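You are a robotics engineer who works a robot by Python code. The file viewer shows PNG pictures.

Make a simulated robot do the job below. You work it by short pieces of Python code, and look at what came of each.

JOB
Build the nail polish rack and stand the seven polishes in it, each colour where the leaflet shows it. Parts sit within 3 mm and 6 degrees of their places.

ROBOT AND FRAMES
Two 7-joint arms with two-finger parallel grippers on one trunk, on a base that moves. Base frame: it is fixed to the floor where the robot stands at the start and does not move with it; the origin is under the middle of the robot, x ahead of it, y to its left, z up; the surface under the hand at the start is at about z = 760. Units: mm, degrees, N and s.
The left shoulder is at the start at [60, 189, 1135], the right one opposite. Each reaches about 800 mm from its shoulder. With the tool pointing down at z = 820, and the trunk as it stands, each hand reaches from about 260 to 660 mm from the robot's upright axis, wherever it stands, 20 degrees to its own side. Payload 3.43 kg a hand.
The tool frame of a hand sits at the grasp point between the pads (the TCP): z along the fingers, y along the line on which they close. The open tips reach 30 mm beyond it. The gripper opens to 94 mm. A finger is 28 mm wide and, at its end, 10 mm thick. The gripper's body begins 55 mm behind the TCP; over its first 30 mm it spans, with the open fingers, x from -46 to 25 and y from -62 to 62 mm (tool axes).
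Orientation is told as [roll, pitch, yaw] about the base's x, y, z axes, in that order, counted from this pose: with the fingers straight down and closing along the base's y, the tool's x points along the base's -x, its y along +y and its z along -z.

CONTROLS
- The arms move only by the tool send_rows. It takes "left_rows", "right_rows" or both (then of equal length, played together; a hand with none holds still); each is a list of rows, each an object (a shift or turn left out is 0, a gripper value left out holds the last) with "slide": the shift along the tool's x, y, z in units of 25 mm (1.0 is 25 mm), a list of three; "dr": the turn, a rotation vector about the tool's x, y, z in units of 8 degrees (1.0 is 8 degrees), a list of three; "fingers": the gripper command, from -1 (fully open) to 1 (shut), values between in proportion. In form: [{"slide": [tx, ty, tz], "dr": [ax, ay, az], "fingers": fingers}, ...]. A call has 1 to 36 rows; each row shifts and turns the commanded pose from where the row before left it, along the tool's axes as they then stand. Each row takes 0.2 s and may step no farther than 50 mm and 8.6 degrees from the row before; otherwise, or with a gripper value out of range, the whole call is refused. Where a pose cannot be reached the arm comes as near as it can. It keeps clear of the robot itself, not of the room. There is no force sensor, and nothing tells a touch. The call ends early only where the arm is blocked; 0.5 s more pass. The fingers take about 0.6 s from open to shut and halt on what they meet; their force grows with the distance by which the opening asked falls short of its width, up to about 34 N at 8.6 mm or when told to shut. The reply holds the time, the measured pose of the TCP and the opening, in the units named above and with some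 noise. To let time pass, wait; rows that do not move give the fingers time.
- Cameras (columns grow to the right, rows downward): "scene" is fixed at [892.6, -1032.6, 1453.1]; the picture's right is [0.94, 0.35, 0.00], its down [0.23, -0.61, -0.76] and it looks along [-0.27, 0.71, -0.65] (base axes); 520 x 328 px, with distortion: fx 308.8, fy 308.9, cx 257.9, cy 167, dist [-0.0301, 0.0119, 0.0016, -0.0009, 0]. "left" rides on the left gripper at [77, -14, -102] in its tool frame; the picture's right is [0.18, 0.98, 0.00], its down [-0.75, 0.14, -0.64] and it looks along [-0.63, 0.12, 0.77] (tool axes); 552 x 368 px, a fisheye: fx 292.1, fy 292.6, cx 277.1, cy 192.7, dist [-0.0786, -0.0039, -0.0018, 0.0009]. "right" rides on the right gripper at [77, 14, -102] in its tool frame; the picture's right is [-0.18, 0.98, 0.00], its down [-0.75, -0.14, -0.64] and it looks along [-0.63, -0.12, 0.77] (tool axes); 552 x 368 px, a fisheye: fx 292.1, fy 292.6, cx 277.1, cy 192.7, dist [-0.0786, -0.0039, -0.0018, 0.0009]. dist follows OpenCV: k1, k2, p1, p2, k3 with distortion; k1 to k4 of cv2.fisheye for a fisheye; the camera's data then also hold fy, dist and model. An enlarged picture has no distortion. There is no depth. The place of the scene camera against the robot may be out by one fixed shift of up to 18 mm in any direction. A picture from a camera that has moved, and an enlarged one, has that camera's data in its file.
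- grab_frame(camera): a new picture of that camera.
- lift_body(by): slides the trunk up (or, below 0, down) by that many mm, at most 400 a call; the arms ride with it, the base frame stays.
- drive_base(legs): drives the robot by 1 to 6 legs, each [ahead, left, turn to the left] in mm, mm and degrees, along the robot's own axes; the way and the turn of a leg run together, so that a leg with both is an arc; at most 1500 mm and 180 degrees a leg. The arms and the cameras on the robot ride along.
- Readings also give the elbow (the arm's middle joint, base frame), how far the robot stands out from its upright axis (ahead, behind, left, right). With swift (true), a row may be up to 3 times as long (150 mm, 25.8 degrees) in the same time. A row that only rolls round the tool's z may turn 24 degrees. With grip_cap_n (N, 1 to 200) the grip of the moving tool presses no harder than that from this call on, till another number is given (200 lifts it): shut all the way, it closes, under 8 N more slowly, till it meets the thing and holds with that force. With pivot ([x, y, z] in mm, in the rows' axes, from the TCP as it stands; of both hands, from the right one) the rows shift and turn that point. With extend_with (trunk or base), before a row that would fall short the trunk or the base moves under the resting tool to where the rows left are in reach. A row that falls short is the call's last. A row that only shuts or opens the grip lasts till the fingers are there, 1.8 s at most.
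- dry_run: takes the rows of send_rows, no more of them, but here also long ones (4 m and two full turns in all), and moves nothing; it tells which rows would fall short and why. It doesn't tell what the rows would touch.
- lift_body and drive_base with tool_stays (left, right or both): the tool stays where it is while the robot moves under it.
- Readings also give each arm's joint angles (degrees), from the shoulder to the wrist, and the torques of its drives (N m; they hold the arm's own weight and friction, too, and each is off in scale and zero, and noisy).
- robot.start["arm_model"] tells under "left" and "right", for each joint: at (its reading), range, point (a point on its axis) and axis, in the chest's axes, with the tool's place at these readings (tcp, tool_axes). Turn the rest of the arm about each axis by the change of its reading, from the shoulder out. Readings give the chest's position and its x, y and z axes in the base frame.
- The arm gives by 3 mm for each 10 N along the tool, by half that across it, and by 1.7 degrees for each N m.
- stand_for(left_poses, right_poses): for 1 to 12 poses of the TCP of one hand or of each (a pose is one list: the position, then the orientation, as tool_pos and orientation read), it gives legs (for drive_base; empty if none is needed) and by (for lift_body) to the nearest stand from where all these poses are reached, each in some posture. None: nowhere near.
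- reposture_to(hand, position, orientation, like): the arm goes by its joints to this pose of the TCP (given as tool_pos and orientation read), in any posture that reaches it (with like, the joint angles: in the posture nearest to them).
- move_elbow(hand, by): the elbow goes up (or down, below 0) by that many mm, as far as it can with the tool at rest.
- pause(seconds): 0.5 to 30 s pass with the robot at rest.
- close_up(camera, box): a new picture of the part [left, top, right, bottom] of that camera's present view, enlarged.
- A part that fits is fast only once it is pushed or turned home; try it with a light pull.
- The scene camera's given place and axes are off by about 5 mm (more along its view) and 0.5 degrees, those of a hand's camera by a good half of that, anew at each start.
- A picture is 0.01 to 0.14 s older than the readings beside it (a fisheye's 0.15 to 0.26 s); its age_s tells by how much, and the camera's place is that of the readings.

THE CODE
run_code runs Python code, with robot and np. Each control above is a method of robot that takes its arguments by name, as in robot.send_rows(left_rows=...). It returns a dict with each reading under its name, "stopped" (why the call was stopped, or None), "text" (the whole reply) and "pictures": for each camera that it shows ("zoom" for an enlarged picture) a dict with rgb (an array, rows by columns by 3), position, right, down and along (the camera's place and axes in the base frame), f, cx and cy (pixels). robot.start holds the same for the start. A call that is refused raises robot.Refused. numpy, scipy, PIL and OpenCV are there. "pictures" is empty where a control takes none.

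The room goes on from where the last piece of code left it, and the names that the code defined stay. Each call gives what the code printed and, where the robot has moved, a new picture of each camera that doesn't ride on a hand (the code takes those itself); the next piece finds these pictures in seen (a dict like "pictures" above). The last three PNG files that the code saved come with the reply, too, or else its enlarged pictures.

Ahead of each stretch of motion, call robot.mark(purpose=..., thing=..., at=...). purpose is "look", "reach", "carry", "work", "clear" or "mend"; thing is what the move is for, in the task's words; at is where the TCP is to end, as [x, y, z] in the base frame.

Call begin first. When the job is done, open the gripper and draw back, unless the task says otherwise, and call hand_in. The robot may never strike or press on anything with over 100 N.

Request:
begin()

```text
The code runs in /workdir/runs/start0.
t: 0.0
left_tool_pos: [413.8, 13.0, 1083.6]
left_orientation: [0.0, 0.0, 0.0]
left_finger_gap: 93.9
left_joint angles: [-26.4, 23.3, -2.3, 104.0, 0.0, 55.0, 26.4]
left_joint torques: [1.38, -14.63, -7.52, -4.97, 0.0, -0.03, 0.27]
left_elbow: [196.1, 118.7, 1415.1]
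right_tool_pos: [295.5, -290.9, 1088.1]
right_orientation: [0.0, 0.1, 0.1]
right_finger_gap: 94.1
right_joint angles: [23.4, -7.2, 12.3, 126.3, 0.0, 48.6, -23.4]
right_joint torques: [0.07, -4.74, -6.19, -4.82, -0.02, 0.0, -0.03]
right_elbow: [84.2, -199.0, 1446.6]
trunk travel left (down, up): [-707.0, 283.0]
robot x, y, heading: [-1.9, 0.4, -0.1]
stands out: [465.0, 230.0, 276.0, 353.0]
chest position: [1.6, -1.4, 1135.3]
chest axes: [[1.0, 0.0, -0.0009], [0.0, 1.0, 0.0007], [0.0009, -0.0007, 1.0]]
at 0 s; pictures: scene
```

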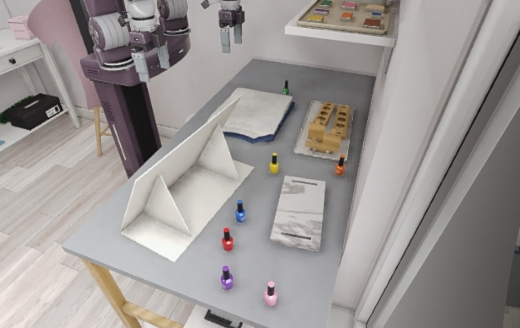

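```python
from PIL import Image
import cv2, json
print(robot.start.keys())
def save(p,name): Image.fromarray(p['rgb']).save(name)
P={}
for c in ['left','right']:
    r=robot.grab_frame(camera=c); P[c+'0']=r['pictures'][c]; save(r['pictures'][c],c+'0.png')
    print({k:v for k,v in r['pictures'][c].items() if k!='rgb'})
r=robot.close_up(camera='scene',box=[270,80,390,180]); P['z1']=r['pictures']['zoom']; save(P['z1'],'z1.png')
print({k:v for k,v in P['z1'].items() if k!='rgb'}, P['z1']['rgb'].shape)
print(robot.start['arm_model'])
```

```text
dict_keys(['stopped', 'text', 't', 'left_tool_pos', 'left_orientation', 'left_finger_gap', 'left_joint angles', 'left_joint torques', 'left_elbow', 'right_tool_pos', 'right_orientation', 'right_finger_gap', 'right_joint angles', 'right_joint torques', 'right_elbow', 'trunk travel left (down, up)', 'robot x, y, heading', 'stands out', 'chest position', 'chest axes', 'pictures', 'arm_model'])
{'position': array([ 336.4,   -2. , 1185.5]), 'right': array([-1.839e-01,  9.829e-01,  9.000e-04]), 'down': array([0.7544, 0.1405, 0.6412]), 'along': array([ 0.6302,  0.1186, -0.7673]), 'f': 292.1, 'cx': 277.1, 'cy': 192.7, 'fy': 292.6, 'dist': array([-0.0786, -0.0039, -0.0018,  0.0009]), 'model': 'fisheye', 'age_s': 0.238}
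{'position': array([ 216. , -275.2, 1190. ]), 'right': array([ 1.832e-01,  9.831e-01, -6.000e-04]), 'down': array([ 0.7545, -0.1402,  0.6412]), 'along': array([ 0.6302, -0.1179, -0.7674]), 'f': 292.1, 'cx': 277.1, 'cy': 192.7, 'fy': 292.6, 'dist': array([-0.0786, -0.0039, -0.0018,  0.0009]), 'model': 'fisheye', 'age_s': 0.162}
{'position': array([  892.6, -1032.6,  1453.1]), 'right': array([0.9361, 0.3516, 0.    ]), 'down': array([ 0.2282, -0.6076, -0.7607]), 'along': array([-0.2675,  0.7121, -0.6491]), 'f': 1001.7, 'cx': 24.0, 'cy': 285.1, 'age_s': 0.067} (327, 520, 3)
{'left': {'at': [-26.39, 23.27, -2.27, 103.99, 0.0, 55.01, 26.39], 'range': [[-129.0, 129.0], [-18.0, 155.0], [-26.0, 95.0], [2.0, 147.0], [-164.0, 164.0], [-115.0, 55.0], [-172.0, 172.0]], 'point': [[59.0, 189.5, -99.7], [58.9, 189.6, 0.3], [115.0, 161.8, 146.2], [194.8, 122.2, 282.1], [276.2, 81.9, 261.0], [411.3, 14.8, 155.7], [411.3, 14.8, 85.7]], 'axis': [[-0.0009, 0.0007, 1.0], [0.4444, 0.8958, -0.0002], [0.4444, 0.8958, -0.0002], [0.4444, 0.8958, -0.0002], [-0.7345, 0.3645, 0.5725], [0.4445, 0.8958, -0.0001], [-0.001, 0.0007, 1.0]], 'slides': [False, False, False, False, False, False, False], 'tcp': [411.5, 14.7, -49.3], 'tool_axes': [[-1.0, 0.0, -0.001], [0.0, 1.0, -0.0007], [0.001, -0.0007, -1.0]]}, 'right': {'at': [23.37, -7.22, 12.35, 126.27, -0.01, 48.6, -23.37], 'range': [[-129.0, 129.0], [-18.0, 155.0], [-26.0, 95.0], [2.0, 147.0], [-164.0, 164.0], [-115.0, 55.0], [-172.0, 172.0]], 'point': [[59.0, -188.1, -99.4], [58.9, -188.1, 0.6], [40.5, -180.0, 158.1], [85.1, -199.3, 313.1], [165.7, -234.1, 282.0], [292.5, -288.9, 160.5], [292.6, -289.0, 90.5]], 'axis': [[0.0009, -0.0007, -1.0], [0.3966, 0.918, -0.0002], [0.3966, 0.918, -0.0002], [0.3966, 0.918, -0.0002], [0.6892, -0.298, -0.6605], [0.3966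, 0.918, -0.0003], [0.0009, -0.0007, -1.0]], 'slides': [False, False, False, False, False, False, False], 'tcp': [292.7, -289.1, -44.5], 'tool_axes': [[-1.0, 0.0, -0.0009], [0.0, 1.0, -0.0007], [0.0009, -0.0007, -1.0]]}}
at 0 s; pictures: left0.png, right0.png, z1.png
```

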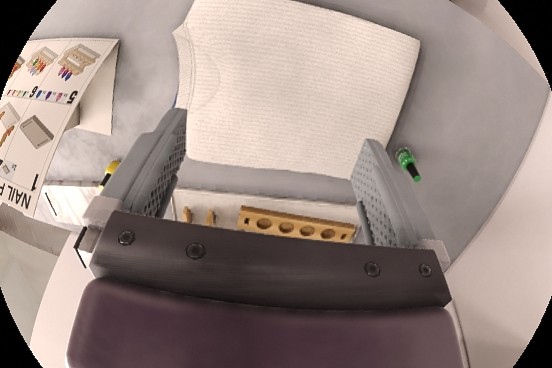

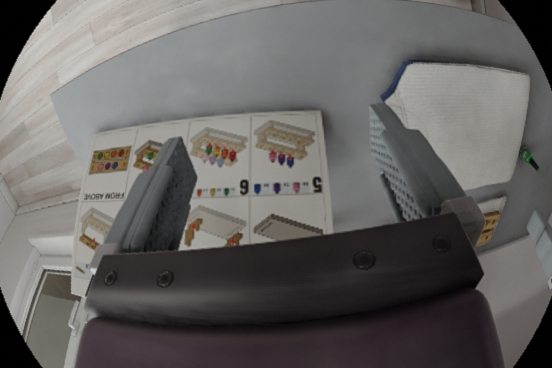

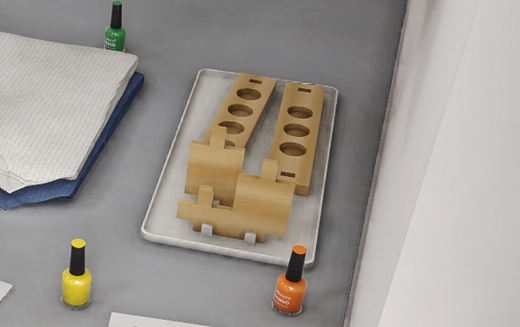

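```python
def zoom(cam,box,name,rot=None):
    r=robot.close_up(camera=cam,box=box); p=r['pictures']['zoom']; P[name]=p
    im=Image.fromarray(p['rgb'])
    if rot is None: rot = cam!='scene'
    if rot: im=im.rotate(180)
    im=im.resize((im.width*2,im.height*2),Image.LANCZOS)
    im.save(name+'.png'); return p
zoom('right',[180,105,340,245],'a')
zoom('right',[65,115,200,290],'b')
zoom('left',[0,30,130,220],'c')
```

```text
at 0 s; pictures: a.png, b.png, c.png
```

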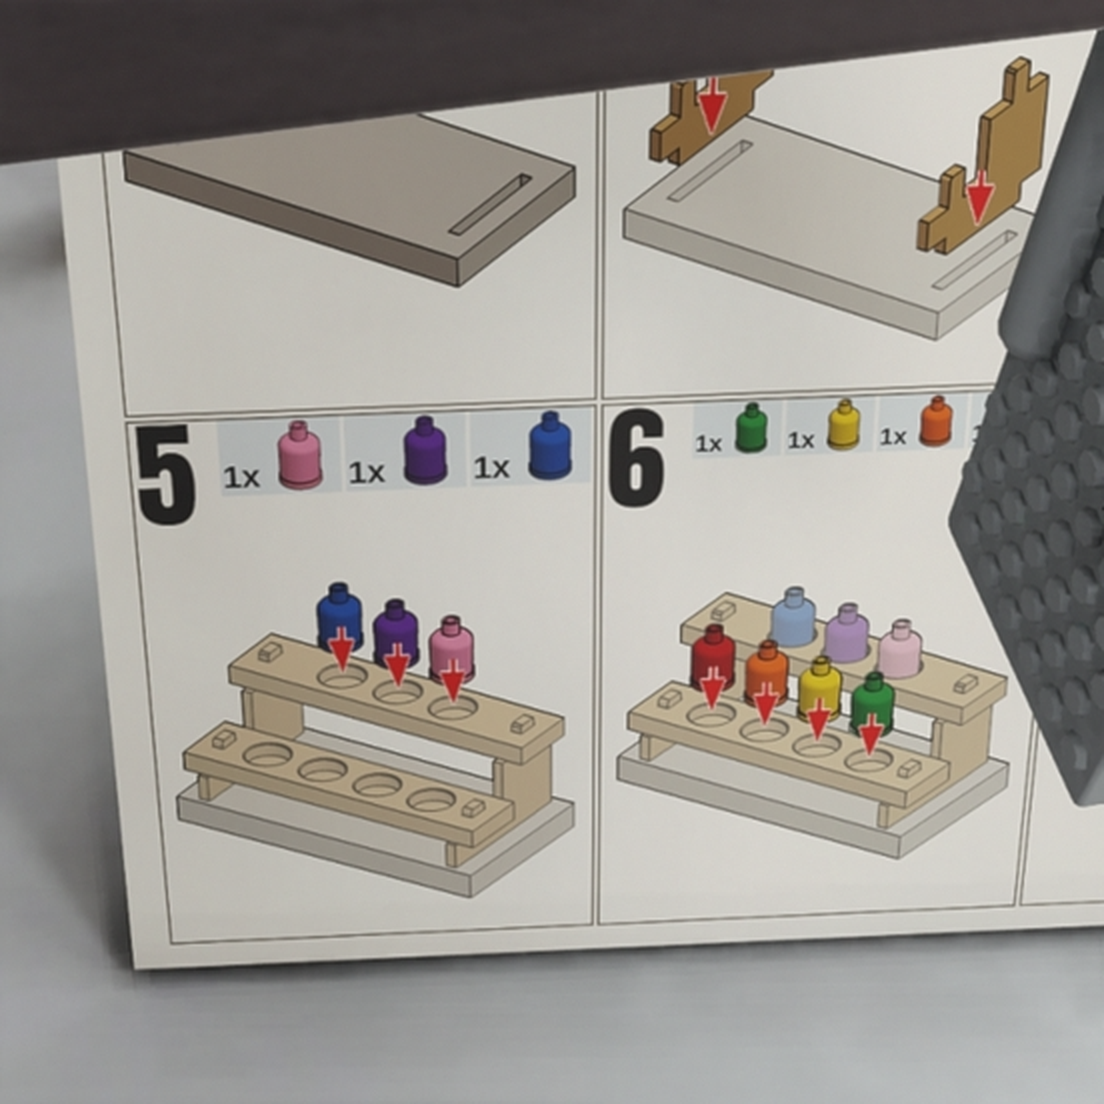

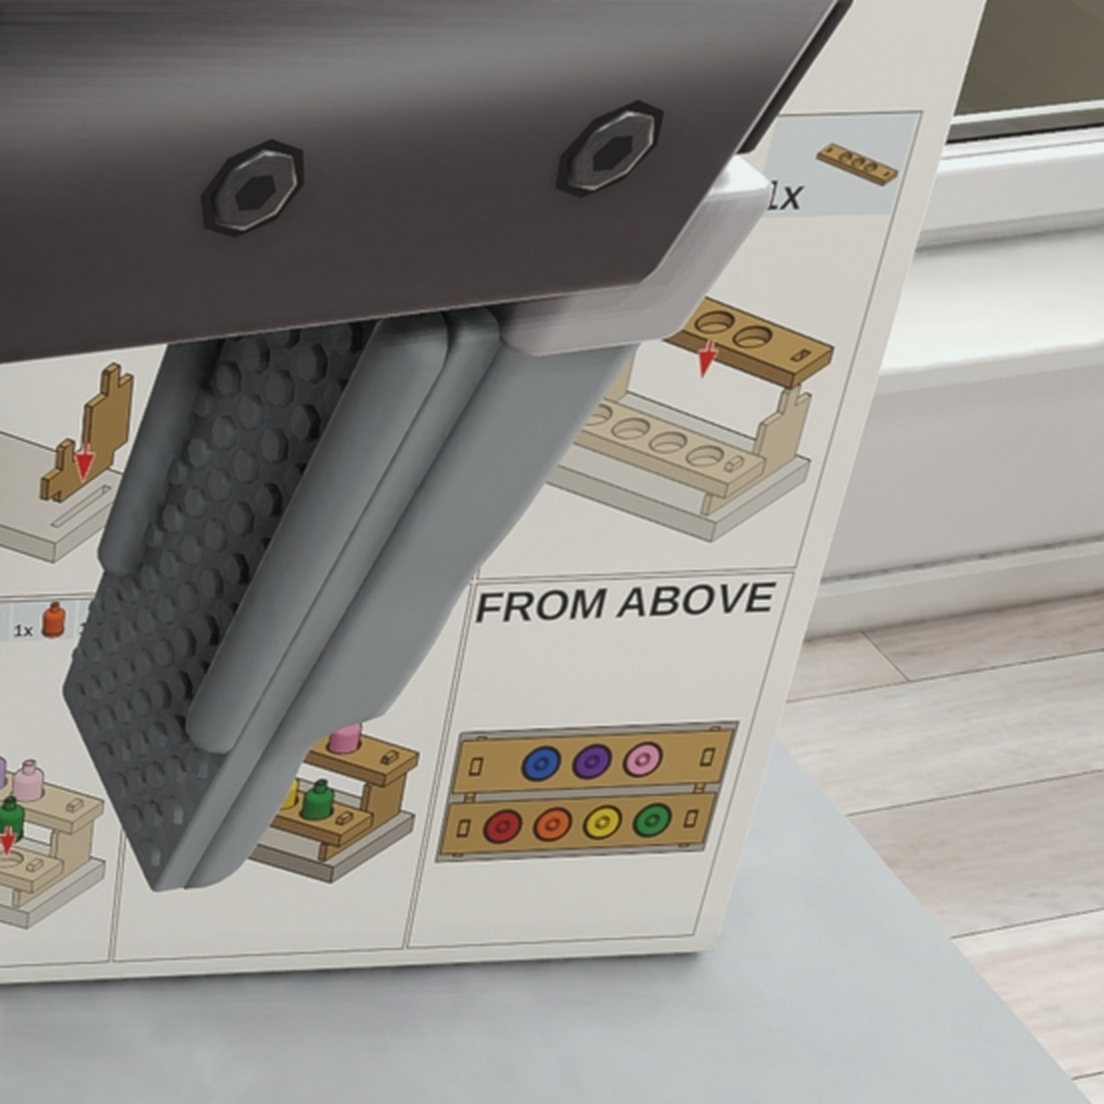

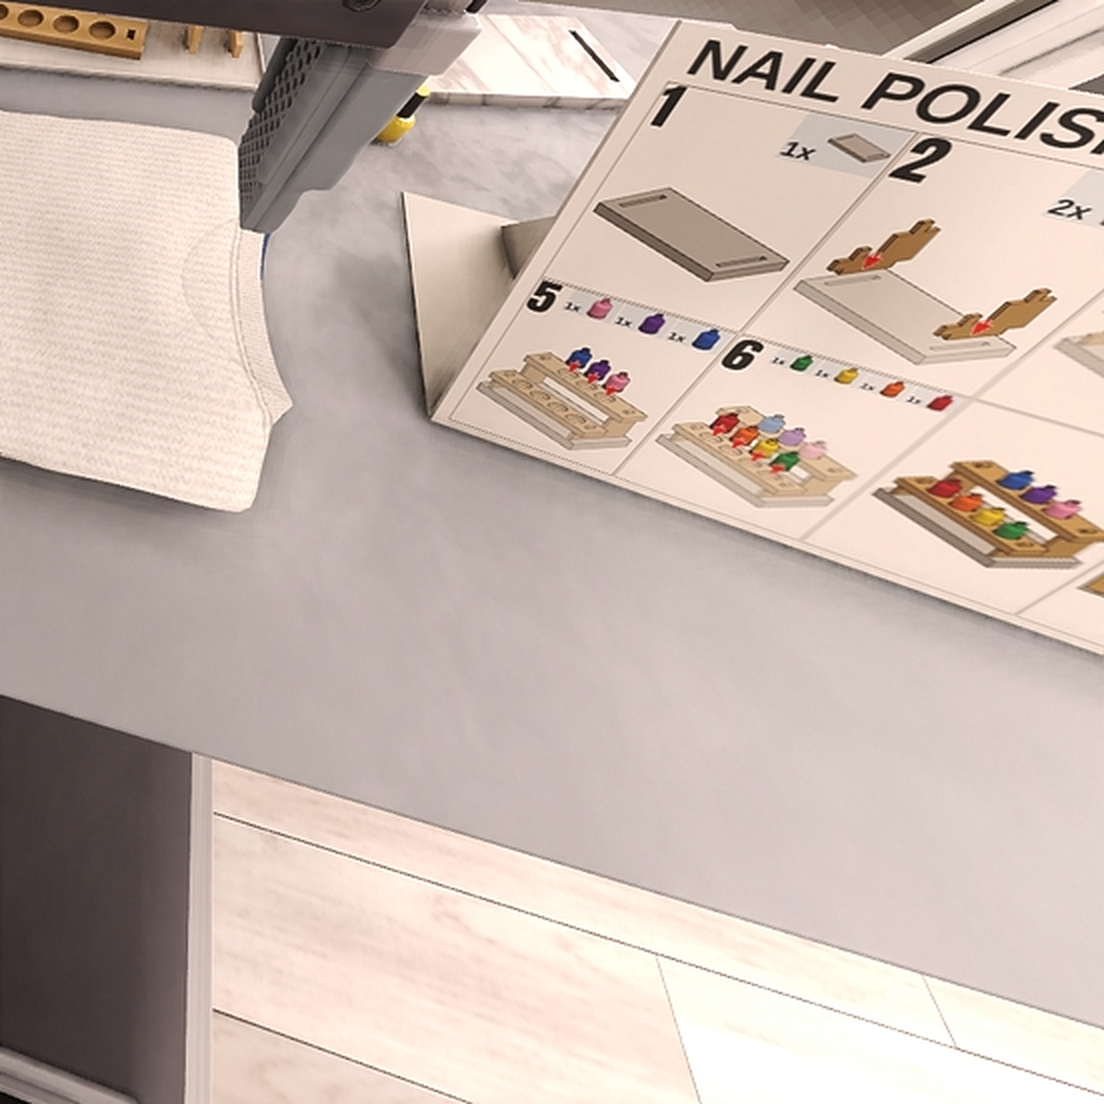

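```python
zoom('scene',[285,95,375,165],'s_tray')
zoom('scene',[245,165,355,255],'s_base')
zoom('scene',[195,190,305,315],'s_pol')
for n in ['s_tray','s_base','s_pol']: print({k:v for k,v in P[n].items() if k!='rgb'},P[n]['rgb'].shape)
```

```text
{'position': array([  892.6, -1032.6,  1453.1]), 'right': array([0.9361, 0.3516, 0.    ]), 'down': array([ 0.2282, -0.6076, -0.7607]), 'along': array([-0.2675,  0.7121, -0.6491]), 'f': 1433.6, 'cx': -76.9, 'cy': 336.7, 'age_s': 0.067} (327, 520, 3)
{'position': array([  892.6, -1032.6,  1453.1]), 'right': array([0.9361, 0.3516, 0.    ]), 'down': array([ 0.2282, -0.6076, -0.7607]), 'along': array([-0.2675,  0.7121, -0.6491]), 'f': 1119.8, 'cx': 106.3, 'cy': 7.3, 'age_s': 0.067} (327, 520, 3)
{'position': array([  892.6, -1032.6,  1453.1]), 'right': array([0.9361, 0.3516, 0.    ]), 'down': array([ 0.2282, -0.6076, -0.7607]), 'along': array([-0.2675,  0.7121, -0.6491]), 'f': 804.5, 'cx': 280.4, 'cy': -60.0, 'age_s': 0.067} (327, 520, 3)
at 0 s; pictures: s_tray.png, s_base.png, s_pol.png
```

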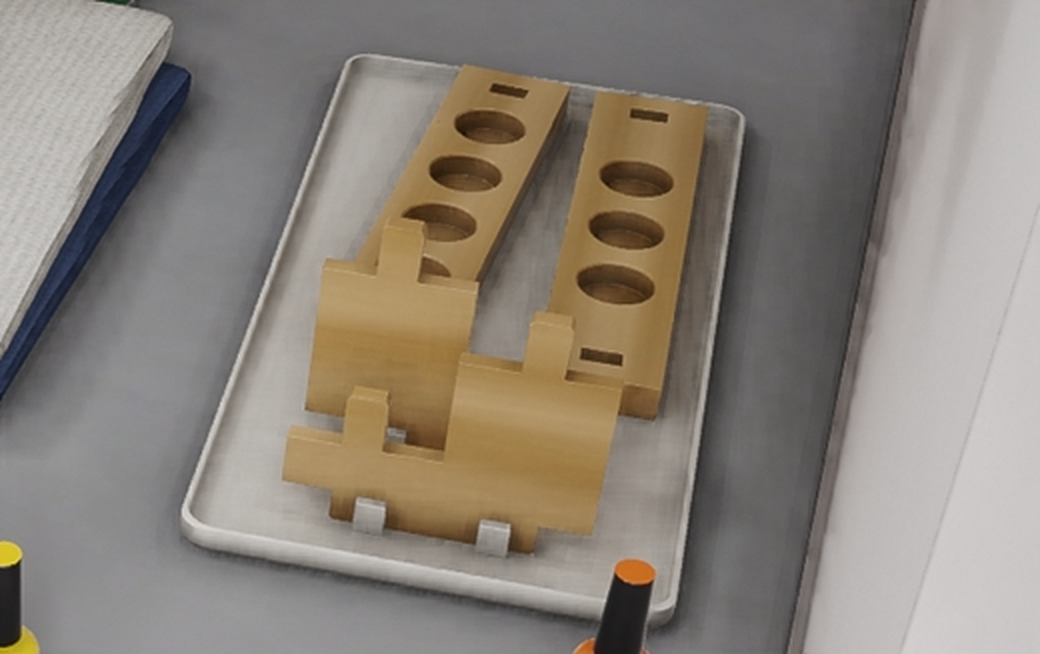

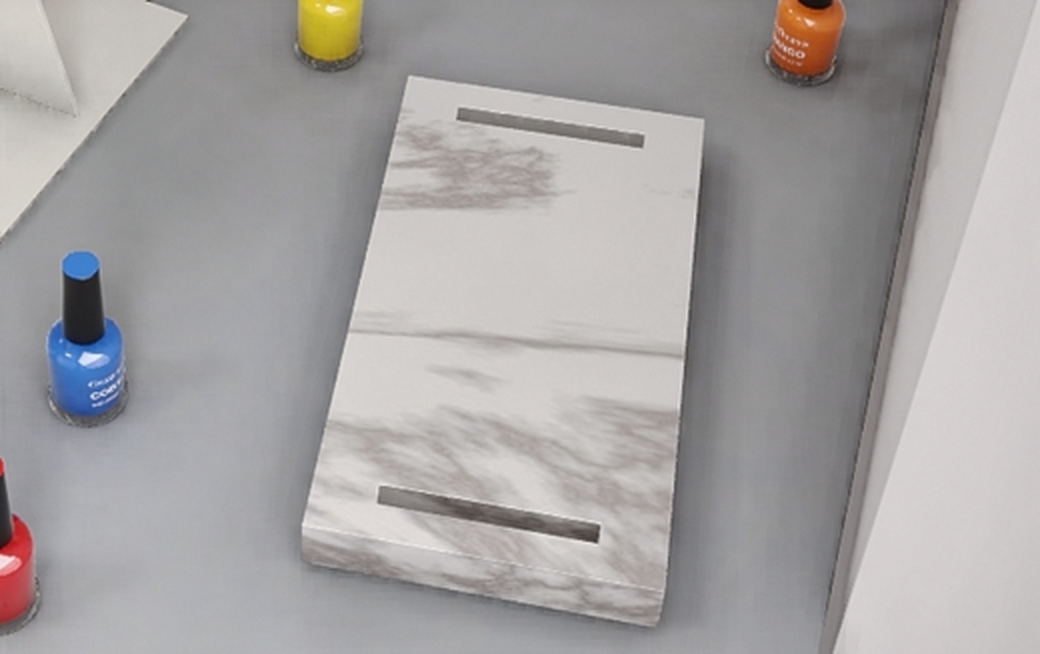

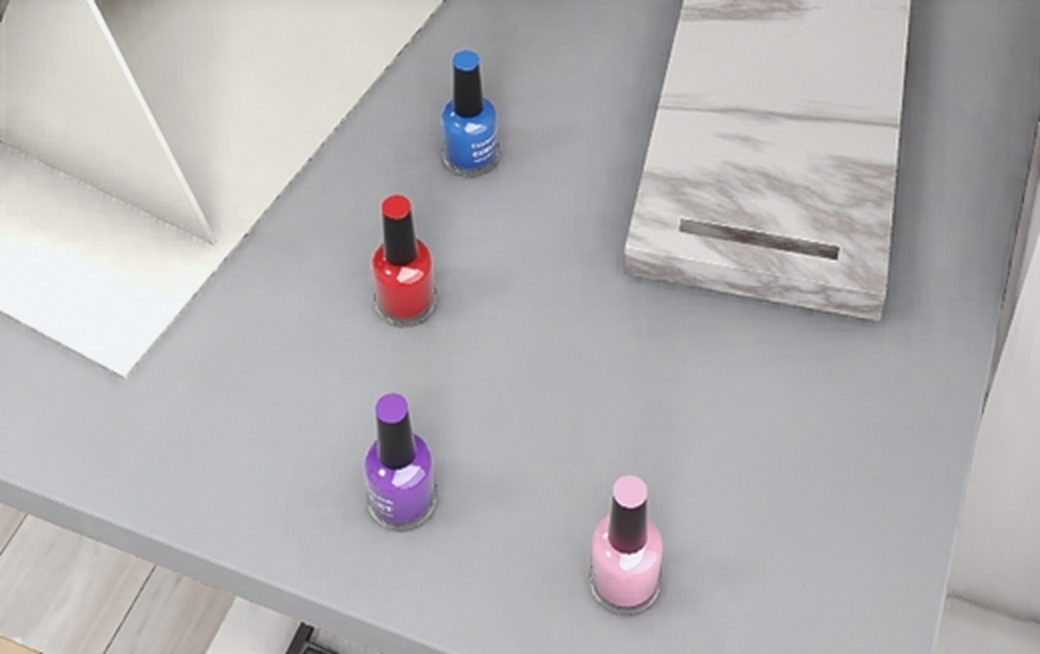

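```python
def ray(p,u,v):
    x=(u-p['cx'])/p['f']; y=(v-p['cy'])/p.get('fy',p['f'])
    if 'dist' in p:
        K=np.array([[p['f'],0,p['cx']],[0,p['fy'],p['cy']],[0,0,1]]); pt=np.array([[[u,v]]],float)
        if p.get('model')=='fisheye': x,y=cv2.fisheye.undistortPoints(pt,K,np.array(p['dist'],float))[0,0]
        else: x,y=cv2.undistortPoints(pt,K,np.array(p['dist'],float))[0,0]
    d=np.array(p['right'])*x+np.array(p['down'])*y+np.array(p['along'])
    return np.array(p['position'],float),d/np.linalg.norm(d)
def onz(p,u,v,z):
    o,d=ray(p,u,v); return o+d*(z-o[2])/d[2]
def proj(p,X):
    X=np.atleast_2d(np.array(X,float))-np.array(p['position'])
    c=np.stack([X@p['right'],X@p['down'],X@p['along']],1)
    if 'dist' in p:
        K=np.array([[p['f'],0,p['cx']],[0,p['fy'],p['cy']],[0,0,1]])
        if p.get('model')=='fisheye': return cv2.fisheye.projectPoints(c[None],np.zeros(3),np.zeros(3),K,np.array(p['dist'],float))[0][0]
        return cv2.projectPoints(c,np.zeros(3),np.zeros(3),K,np.array(p['dist'],float))[0][:,0]
    return np.stack([c[:,0]/c[:,2]*p['f']+p['cx'],c[:,1]/c[:,2]*p['f']+p['cy']],1)
def px(name,u,v,rot=None):
    # from displayed (2x, maybe rotated) coords to the picture's
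    p=P[name]; h,w=p['rgb'].shape[:2]
    u=(u+.5)/2-.5; v=(v+.5)/2-.5
    if rot is None: rot = abs(p['position'][1]+1032.6)>1
    if rot: u=w-1-u; v=h-1-v
    return u,v
def Z(name,u,v,z): return np.round(onz(P[name],*px(name,u,v),z),1)
def tri(*obs):
    A=np.zeros((3,3));b=np.zeros(3);rs=[]
    for name,u,v in obs:
        o,d=ray(P[name],*px(name,u,v)); M=np.eye(3)-np.outer(d,d); A+=M;b+=M@o; rs.append((o,M))
    X=np.linalg.solve(A,b); return np.round(X,1),[round(float(np.linalg.norm(M@(X-o))),1) for o,M in rs]
np.set_printoptions(suppress=True,precision=1,linewidth=160)
print('base bottom',Z('s_base',302,561,760),Z('s_base',657,627,760))
for z in [776,778,780]:
  print(z,[Z('s_base',*q,z) for q in [(302,524),(665,590),(704,119),(409,76)]])
print('slots',[Z('s_base',*q,778) for q in [(378,502),(599,543),(600,524),(380,485),(457,120),(643,148),(644,135),(458,107)]])
print('blue',Z('s_pol',471,158,760),'red',Z('s_pol',405,302,760),'purple',Z('s_pol',402,503,760),'pink',Z('s_pol',625,584,760))
print('yellow',Z('s_base',329,50,760),'orange',Z('s_base',801,63,760))
print('green',onz(robot.start['pictures']['scene'],286,94,760))
print('tray',[Z('s_tray',*q,768) for q in [(183,525),(670,612),(745,108),(350,56)]])
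print('side1 bottom',Z('s_tray',330,520,764),Z('s_tray',534,553,764))
print('shelf3',[Z('s_tray',*q,782) for q in [(595,93),(707,102),(660,388)]], Z('s_tray',656,418,763))
print('shelf4',[Z('s_tray',*q,782) for q in [(462,66),(570,85)]])
s=robot.start['pictures']['scene']
print('table',[onz(s,*q,760) for q in [(63,246),(254,59),(376,77),(332,300)]])
print('leaflet base',[onz(s,*q,760) for q in [(122,232),(174,262),(254,166)]])
```

```text
base bottom [ 747.5 -552.6  760. ] [ 876.7 -534.5  760. ]
776 [array([ 745.6, -548.2,  776. ]), array([ 876.5, -529.7,  776. ]), array([ 841.4, -279.7,  776. ]), array([ 711.2, -298.3,  776. ])]
778 [array([ 746. , -549.7,  778. ]), array([ 876.6, -531.2,  778. ]), array([ 841.6, -282. ,  778. ]), array([ 711.8, -300.5,  778. ])]
780 [array([ 746.4, -551.1,  780. ]), array([ 876.6, -532.7,  780. ]), array([ 841.7, -284.2,  780. ]), array([ 712.3, -302.7,  780. ])]
slots [array([ 769.1, -530.4,  778. ]), array([ 849.9, -519.6,  778. ]), array([ 848.3, -511.2,  778. ]), array([ 767.5, -522.7,  778. ]), array([ 739.9, -320.8,  778. ]), array([ 820.4, -309.6,  778. ]), array([ 819. , -301.3,  778. ]), array([ 738. , -312.5,  778. ])]
blue [ 643.3 -510.7  760. ] red [ 648.6 -608.8  760. ] purple [ 692.8 -707.7  760. ] pink [ 800.3 -707.6  760. ]
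yellow [ 666.6 -276.7  760. ] orange [ 875.  -208.2  760. ]
green [543.5 280.8 760. ]
tray [array([ 702. , -150.5,  768. ]), array([ 888.7, -138. ,  768. ]), array([866.2, 261.1, 768. ]), array([677.5, 245. , 768. ])]
side1 bottom [ 754.4 -121.8  764. ] [ 833.7 -114.6  764. ]
shelf3 [array([798.5, 224.2, 782. ]), array([849.2, 234.1, 782. ]), array([863.7, -11.3, 782. ])] [864.5  -4.9 763. ]
shelf4 [array([734.4, 228.1, 782. ]), array([786.1, 227.7, 782. ])]
table [array([ 232.4, -760.5,  760. ]), array([239.9, 640. , 760. ]), array([935.8, 639.9, 760. ]), array([ 933.2, -654.1,  760. ])]
leaflet base [array([ 350.6, -665.9,  760. ]), array([ 537.9, -696.1,  760. ]), array([ 592.4, -272. ,  760. ])]
at 0 s; pictures: none, as the robot has not moved
```

```python
zoom('scene',[230,0,420,120],'s_top')
zoom('scene',[100,80,300,270],'s_leaf')
zoom('left',[165,180,365,250],'l_tray')
```

```text
at 0 s; pictures: s_top.png, s_leaf.png, l_tray.png
```

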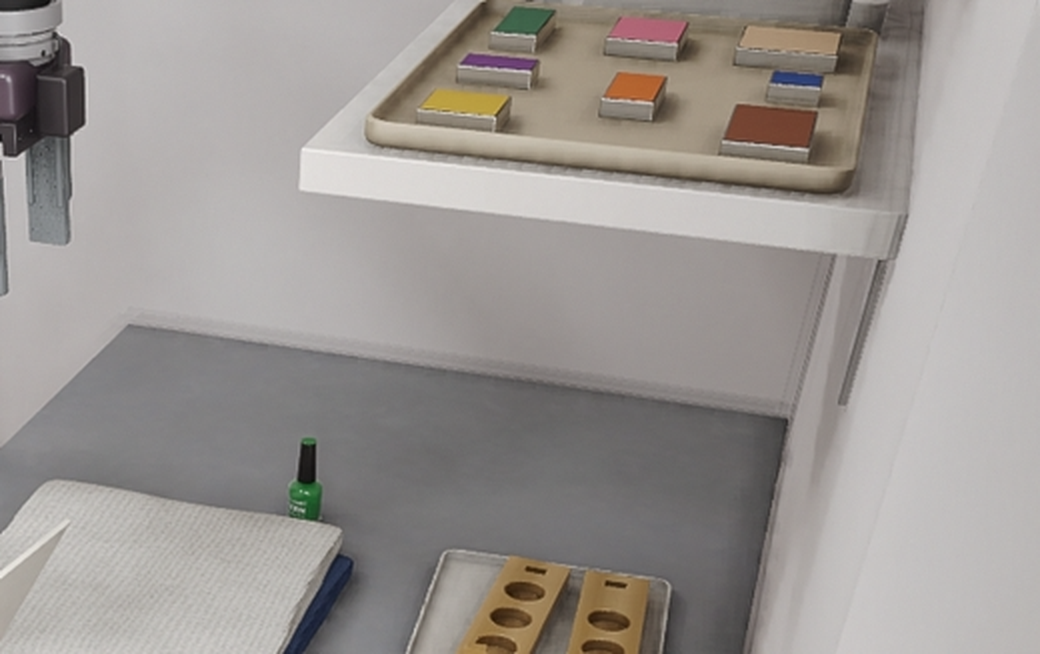

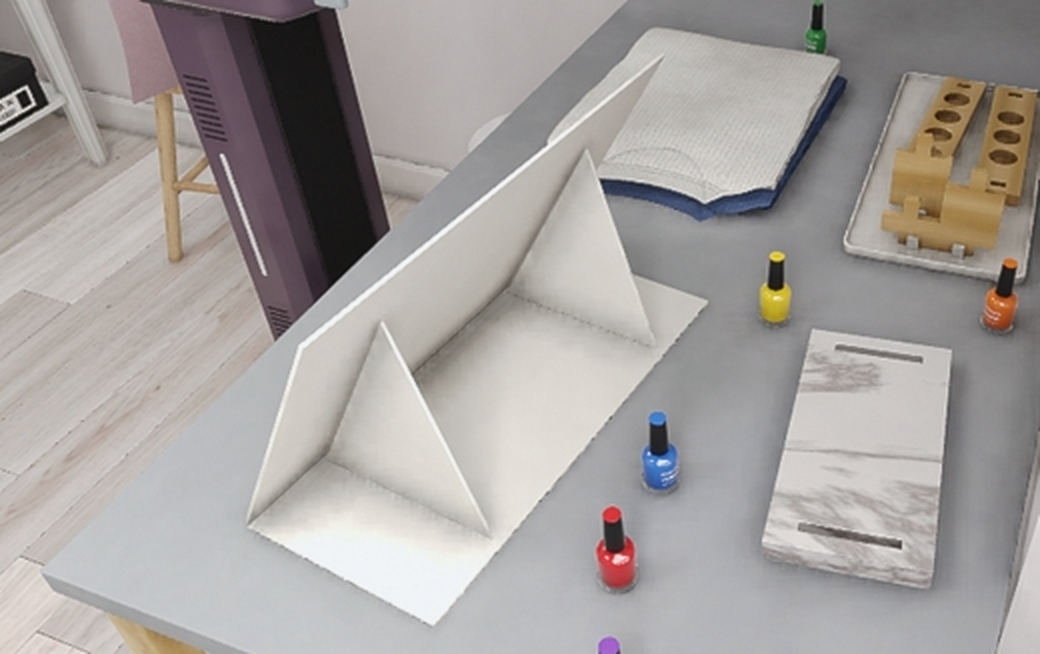

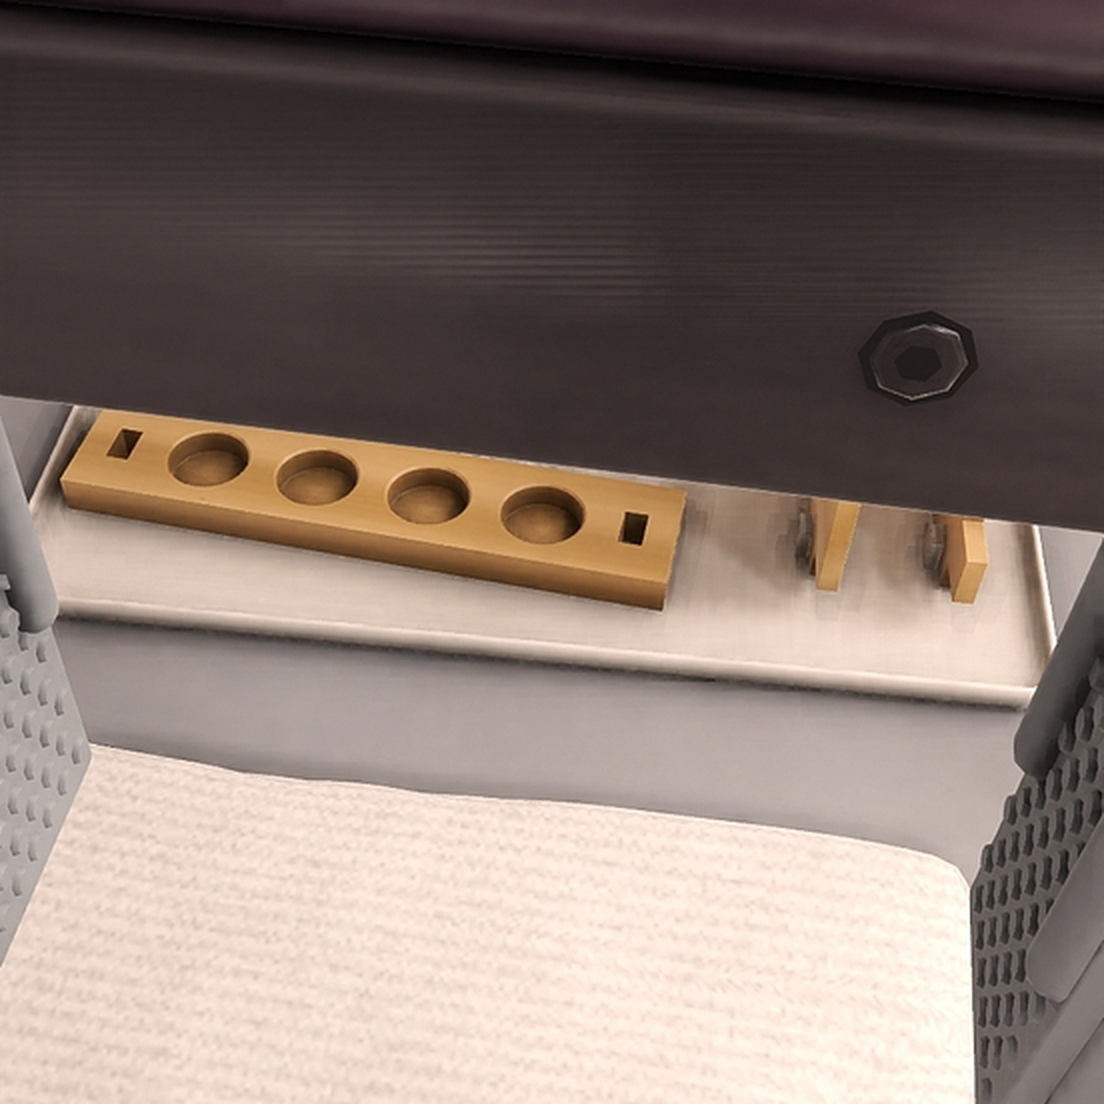

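```python
def onplane(name,u,v,n,c):
    o,d=ray(P[name],*px(name,u,v)); n=np.array(n,float); return np.round(o+d*(c-o@n)/(d@n),1)
a=onplane('s_top',908,213,[1,0,0],935); print('wall shelf top at wall',a, onplane('s_top',895,258,[1,0,0],935))
print('front',onplane('s_top',302,149,[0,1,0],a[1]),onplane('s_top',300,190,[0,1,0],a[1]), Z('s_top',302,149,a[2]),Z('s_top',457,0,a[2]))
print('bracket',onplane('s_top',845,403,[1,0,0],932),onplane('s_top',884,261,[1,0,0],932),onplane('s_top',832,255,[1,0,0],935))
print('leaflet top left',tri(('s_leaf',660,57),('c',680,20)))
print('leaflet base corner',tri(('s_leaf',708,301),('c',402,192)))
print('leaflet bottom right',tri(('s_leaf',248,525),('b',712,950)))
print('leaflet bottom left',tri(('c',432,420),('a',135,968)))
print('shelf4 corner',tri(('s_tray',462,66),('l_tray',61,478)))
print('side1 corner',tri(('s_tray',287,437),('l_tray',985,563)))
print('side1 corner',tri(('s_tray',283,481),('l_tray',974,602)))
for poses in [[[800,-115,840,0,0,0]],[[780,-311,840,0,0,8],[808,-521,840,0,0,8]],[[800,-115,840,0,0,0],[780,-311,840,0,0,8],[808,-521,840,0,0,8]]]:
    print(robot.stand_for(right_poses=poses)['text'])
```

```text
wall shelf top at wall [ 935.  -290.7 1237.1] [ 935.  -290.2 1219.2]
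front [ 682.8 -290.7 1236.2] [ 682.9 -290.7 1218.9] [ 683.6 -293.7 1237.1] [ 684.4   10.3 1237.1]
bracket [ 932.  -284.1 1154.8] [ 932.  -274.9 1212.7] [935.  685.1 908.1]
leaflet top left (array([ 556.1, -265.3, 1021.3]), [7.5, 7.5])
leaflet base corner (array([ 599.3, -271.9,  759.5]), [5.4, 5.4])
leaflet bottom right (array([ 352. , -667.8,  761.9]), [3.3, 3.3])
leaflet bottom left (array([ 412.5, -242.2,  766.7]), [2.3, 2.3])
shelf4 corner (array([735. , 237.8, 780.2]), [3.5, 3.5])
side1 corner (array([ 735.4, -113.4,  797. ]), [4.4, 4.4])
side1 corner (array([ 736. , -114.6,  776.3]), [4.2, 4.2])
legs: [[225.0, 75.0, 0.0], [0.0, 0.0, 15.0]]
by: 0.0
legs: [[225.0, -225.0, 0.0], [0.0, 0.0, 15.0]]
by: 0.0
legs: [[225.0, -150.0, 0.0], [0.0, 0.0, 15.0]]
by: 0.0
at 0 s; pictures: scene
```

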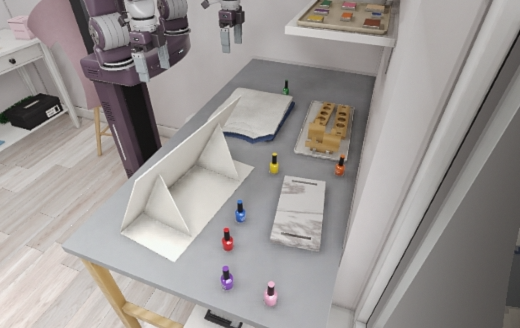

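```python
zoom('scene',[0,0,260,200],'s_rob')
zoom('scene',[40,200,400,328],'s_end')
zoom('right',[60,0,500,130],'r_floor')
```

```text
at 0 s; pictures: s_rob.png, s_end.png, r_floor.png
```

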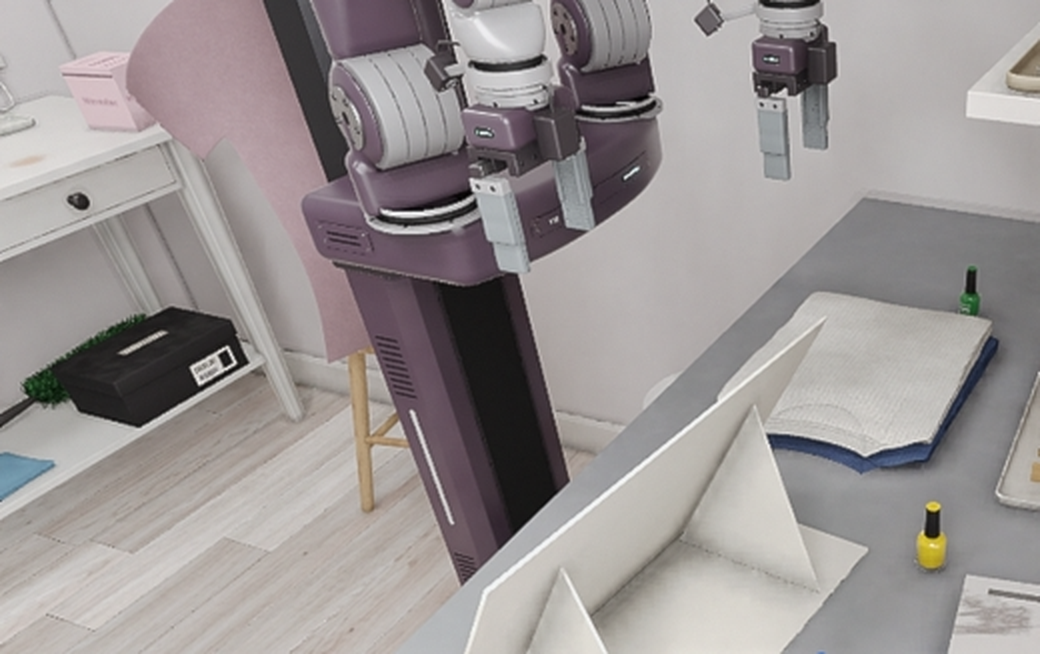

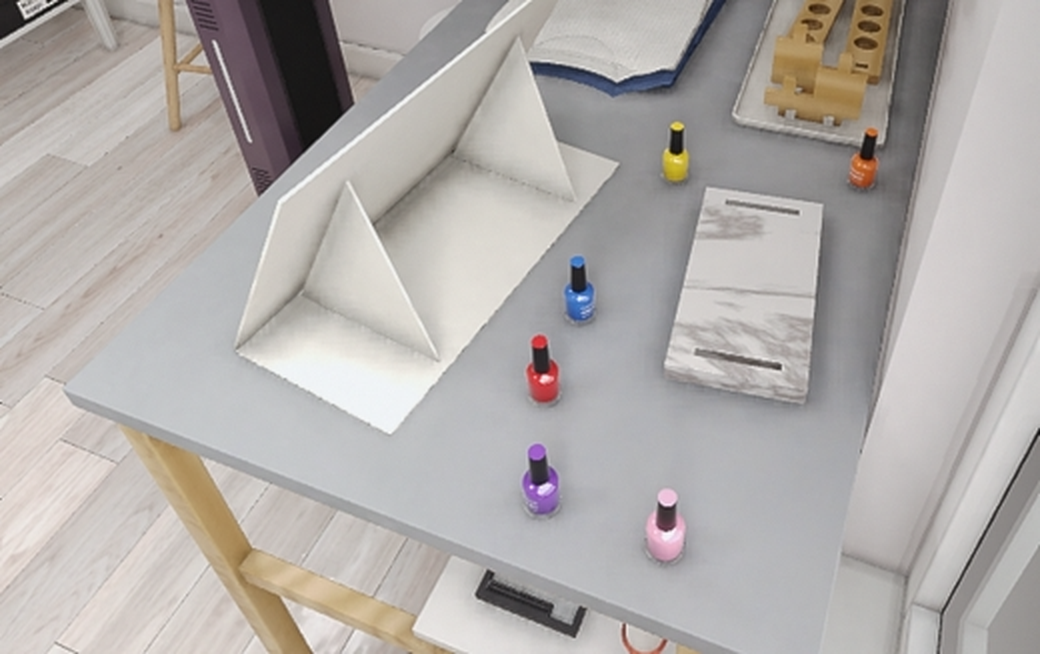

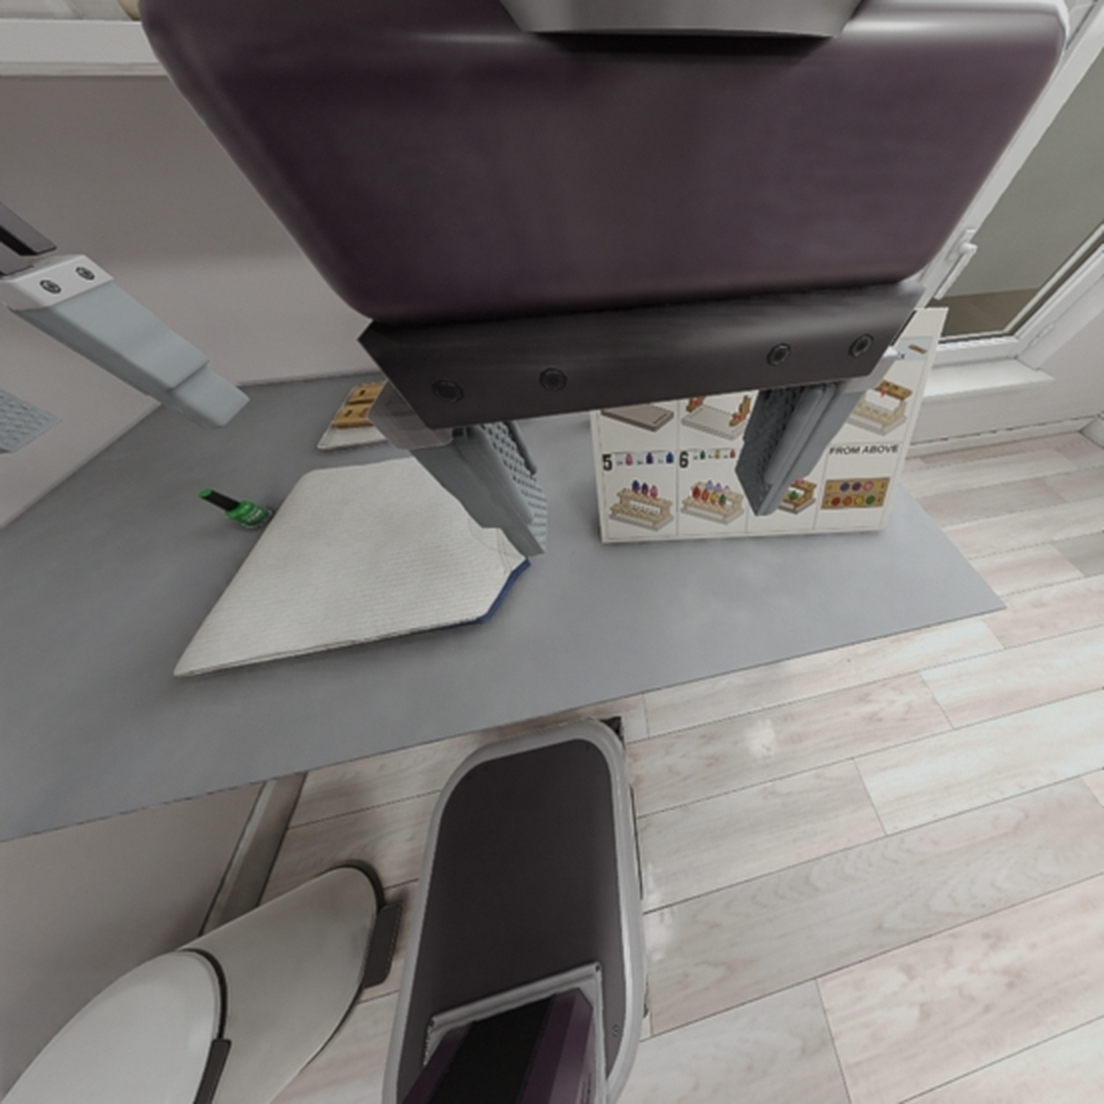

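```python
print({k:v for k,v in P['r_floor'].items() if k!='rgb'})
for z in [200,250,300]:
    print(z,'base front',Z('r_floor',590,722,z),Z('r_floor',465,760,z),'right side',Z('r_floor',640,900,z),Z('r_floor',620,1090,z),'left side',Z('r_floor',395,1040,z),'col',Z('r_floor',598,965,z),Z('r_floor',432,1020,z))
print('bin',Z('r_floor',385,980,0),Z('r_floor',365,868,0),Z('r_floor',400,905,10))
print('table edge',Z('r_floor',1004,608,760),Z('r_floor',640,695,760),Z('r_floor',0,838,760))
# column edges in scene picture: intersect with y planes
for y in [-110,-80,-50]:
    print(y,onplane('s_rob',440,285,[0,1,0],y),onplane('s_rob',510,525,[0,1,0],y),onplane('s_rob',345,275,[0,1,0],y))
print('chest',onplane('s_rob',470,284,[0,1,0],-270),onplane('s_rob',320,255,[0,1,0],-270),onplane('s_rob',305,200,[0,1,0],-270),onplane('s_rob',595,228,[0,1,0],0))
for y in [-740,-700]:
    print('leg',onplane('s_end',125,430,[0,1,0],y),onplane('s_end',150,440,[0,1,0],y),'stretcher',onplane('s_end',245,570,[0,1,0],y),onplane('s_end',412,632,[0,1,0],y))
print('leaflet top right',onplane('s_leaf',300,348,[0,0,1],1021))
print(robot.dry_run(right_rows=[{'slide':[-14,0,0]}])['text'])
```

```text
{'position': array([ 216. , -275.2, 1190. ]), 'right': array([ 0.2,  1. , -0. ]), 'down': array([ 0.8, -0.1,  0.6]), 'along': array([ 0.6, -0.1, -0.8]), 'f': 151.5, 'cx': 226.9, 'cy': 324.7, 'age_s': 0.162}
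200 base front [ 213.1 -129.3  200. ] [200. 158. 200.] right side [ -59.9 -207.5  200. ] [-223.2 -148.9  200. ] left side [-117.9  205.9  200. ] col [-112.3 -123.6  200. ] [-111.3  151.2  200. ]
250 base front [ 213.3 -136.7  250. ] [200.8 136.1 250. ] right side [ -45.9 -210.9  250. ] [-201.  -155.3  250. ] left side [-101.   181.6  250. ] col [ -95.8 -131.2  250. ] [-94.7 129.7 250. ]
300 base front [ 213.4 -144.   300. ] [201.6 114.2 300. ] right side [ -32.  -214.4  300. ] [-178.8 -161.6  300. ] left side [-84.2 157.3 300. ] col [ -79.2 -138.9  300. ] [-78.2 108.2 300. ]
bin [-114.1  345.1   -0. ] [ 48.7 443.8   0. ] [-19.9 339.5  10. ]
table edge [ 227.7 -746.3  760. ] [ 227.1 -267.7  760. ] [233.4 312.8 760. ]
-110 [ -62.5 -110.   878.5] [ -70.6 -110.   475.7] [-223.4 -110.   865.8]
-80 [-93.6 -80.  859.8] [-101.9  -80.   444. ] [-259.7  -80.   846.7]
-50 [-124.6  -50.   841.1] [-133.2  -50.   412.2] [-296.   -50.   827.6]
chest [ 144.7 -270.   986.2] [ -56.4 -270.   986.9] [ -47.4 -270.  1049.7] [112.7   0.  937.3]
leg [ 234.6 -740.   665.7] [ 266.6 -740.   665.4] stretcher [ 291.8 -740.   400.8] [ 526.7 -740.   432.1]
leg [ 144.7 -700.   558. ] [ 181.  -700.   557.7] stretcher [ 209.6 -700.   256.9] [ 476.7 -700.   292.6]
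leaflet top right [ 494.1 -687.6 1021. ]
right hand would fall short: row 1 (row 1: joint 6 at its end (1 is at the shoulder); short by 207.0 mm and 0.0 degrees; no clear posture reaches the last pose from here; it does with the base 100.0 mm ahead and 0.0 to the left and the trunk moved by 150.0; it does with the tool turned by [0.0, -30.0, 0.0] degrees about the base axes; with extend_with the robot looks for a place from which the rows are in reach)
at 0 s; pictures: scene
```

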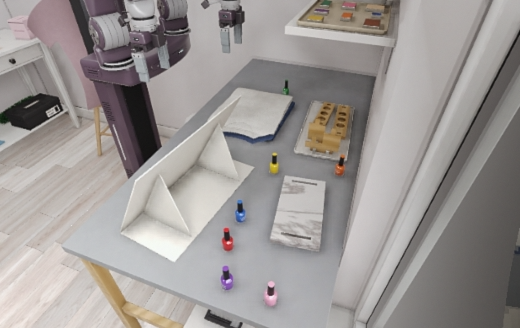

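```python
from scipy.spatial.transform import Rotation as Rot, Slerp
R0=np.diag([-1.,1,-1])
def Rof(o): return Rot.from_euler('xyz',o,degrees=True).as_matrix()@R0
def Oof(R): return Rot.from_matrix(R@R0).as_euler('xyz',degrees=True)
r=robot.grab_frame(camera='right'); print(r.keys()); print(r['text'])
L=[]
for i in range(12):
    r=robot.grab_frame(camera='right'); p=r['pictures']['right']
    L.append(np.r_[r.get('right_tool_pos',[0,0,0]),r.get('right_orientation',[0,0,0]),p['position'],np.array(p['along'])*100])
with np.printoptions(precision=2): print(np.array(L))
d=robot.dry_run(right_rows=[{'slide':[-2,0,2]}]); print(d)
import inspect
print([m for m in dir(robot) if not m.startswith('_')])
```

```text
dict_keys(['stopped', 'text', 'taken', 'pictures'])
taken
[[   0.      0.      0.      0.      0.      0.    216.   -275.2  1190.     63.02  -11.79  -76.74]
 [   0.      0.      0.      0.      0.      0.    216.   -275.2  1190.     63.02  -11.79  -76.74]
 [   0.      0.      0.      0.      0.      0.    216.   -275.2  1190.     63.02  -11.79  -76.74]
 [   0.      0.      0.      0.      0.      0.    216.   -275.2  1190.     63.02  -11.79  -76.74]
 [   0.      0.      0.      0.      0.      0.    216.   -275.2  1190.     63.02  -11.79  -76.74]
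 [   0.      0.      0.      0.      0.      0.    216.   -275.2  1190.     63.02  -11.79  -76.74]
 [   0.      0.      0.      0.      0.      0.    216.   -275.2  1190.     63.02  -11.79  -76.74]
 [   0.      0.      0.      0.      0.      0.    216.   -275.2  1190.     63.02  -11.79  -76.74]
 [   0.      0.      0.      0.      0.      0.    216.   -275.2  1190.     63.02  -11.79  -76.74]
 [   0.      0.      0.      0.      0.      0.    216.   -275.2  1190.     63.02  -11.79  -76.74]
 [   0.      0.      0.      0.      0.      0.    216.   -275.2  1190.     63.02  -11.79  -76.74]
 [   0.      0.      0.      0.      0.      0.    216.   -275.2  1190.     63.02  -11.79  -76.74]]
{'stopped': None, 'text': 'every row is in reach', 'every row is in reach': '', 'pictures': {}}
['Refused', 'start']
at 0 s; pictures: scene
```

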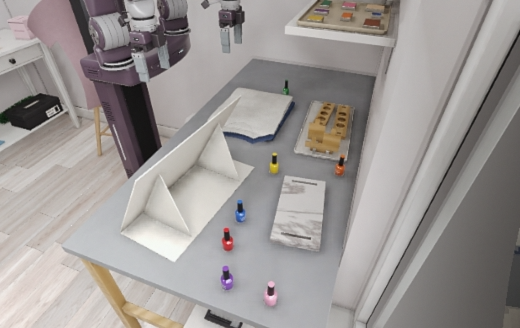

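```python
zoom('scene',[300,112,350,158],'s_sides')
zoom('scene',[268,205,330,252],'s_slot2')
zoom('scene',[272,150,350,198],'s_slot1')
for n in ['s_sides','s_slot2','s_slot1']: print({k:v for k,v in P[n].items() if k in('f','cx','cy')})
```

```text
{'f': 2184.5, 'cx': -216.6, 'cy': 391.3}
{'f': 2141.5, 'cx': -26.2, 'cy': -263.6}
{'f': 2051.0, 'cx': -93.7, 'cy': 117.3}
at 0 s; pictures: s_sides.png, s_slot2.png, s_slot1.png
```

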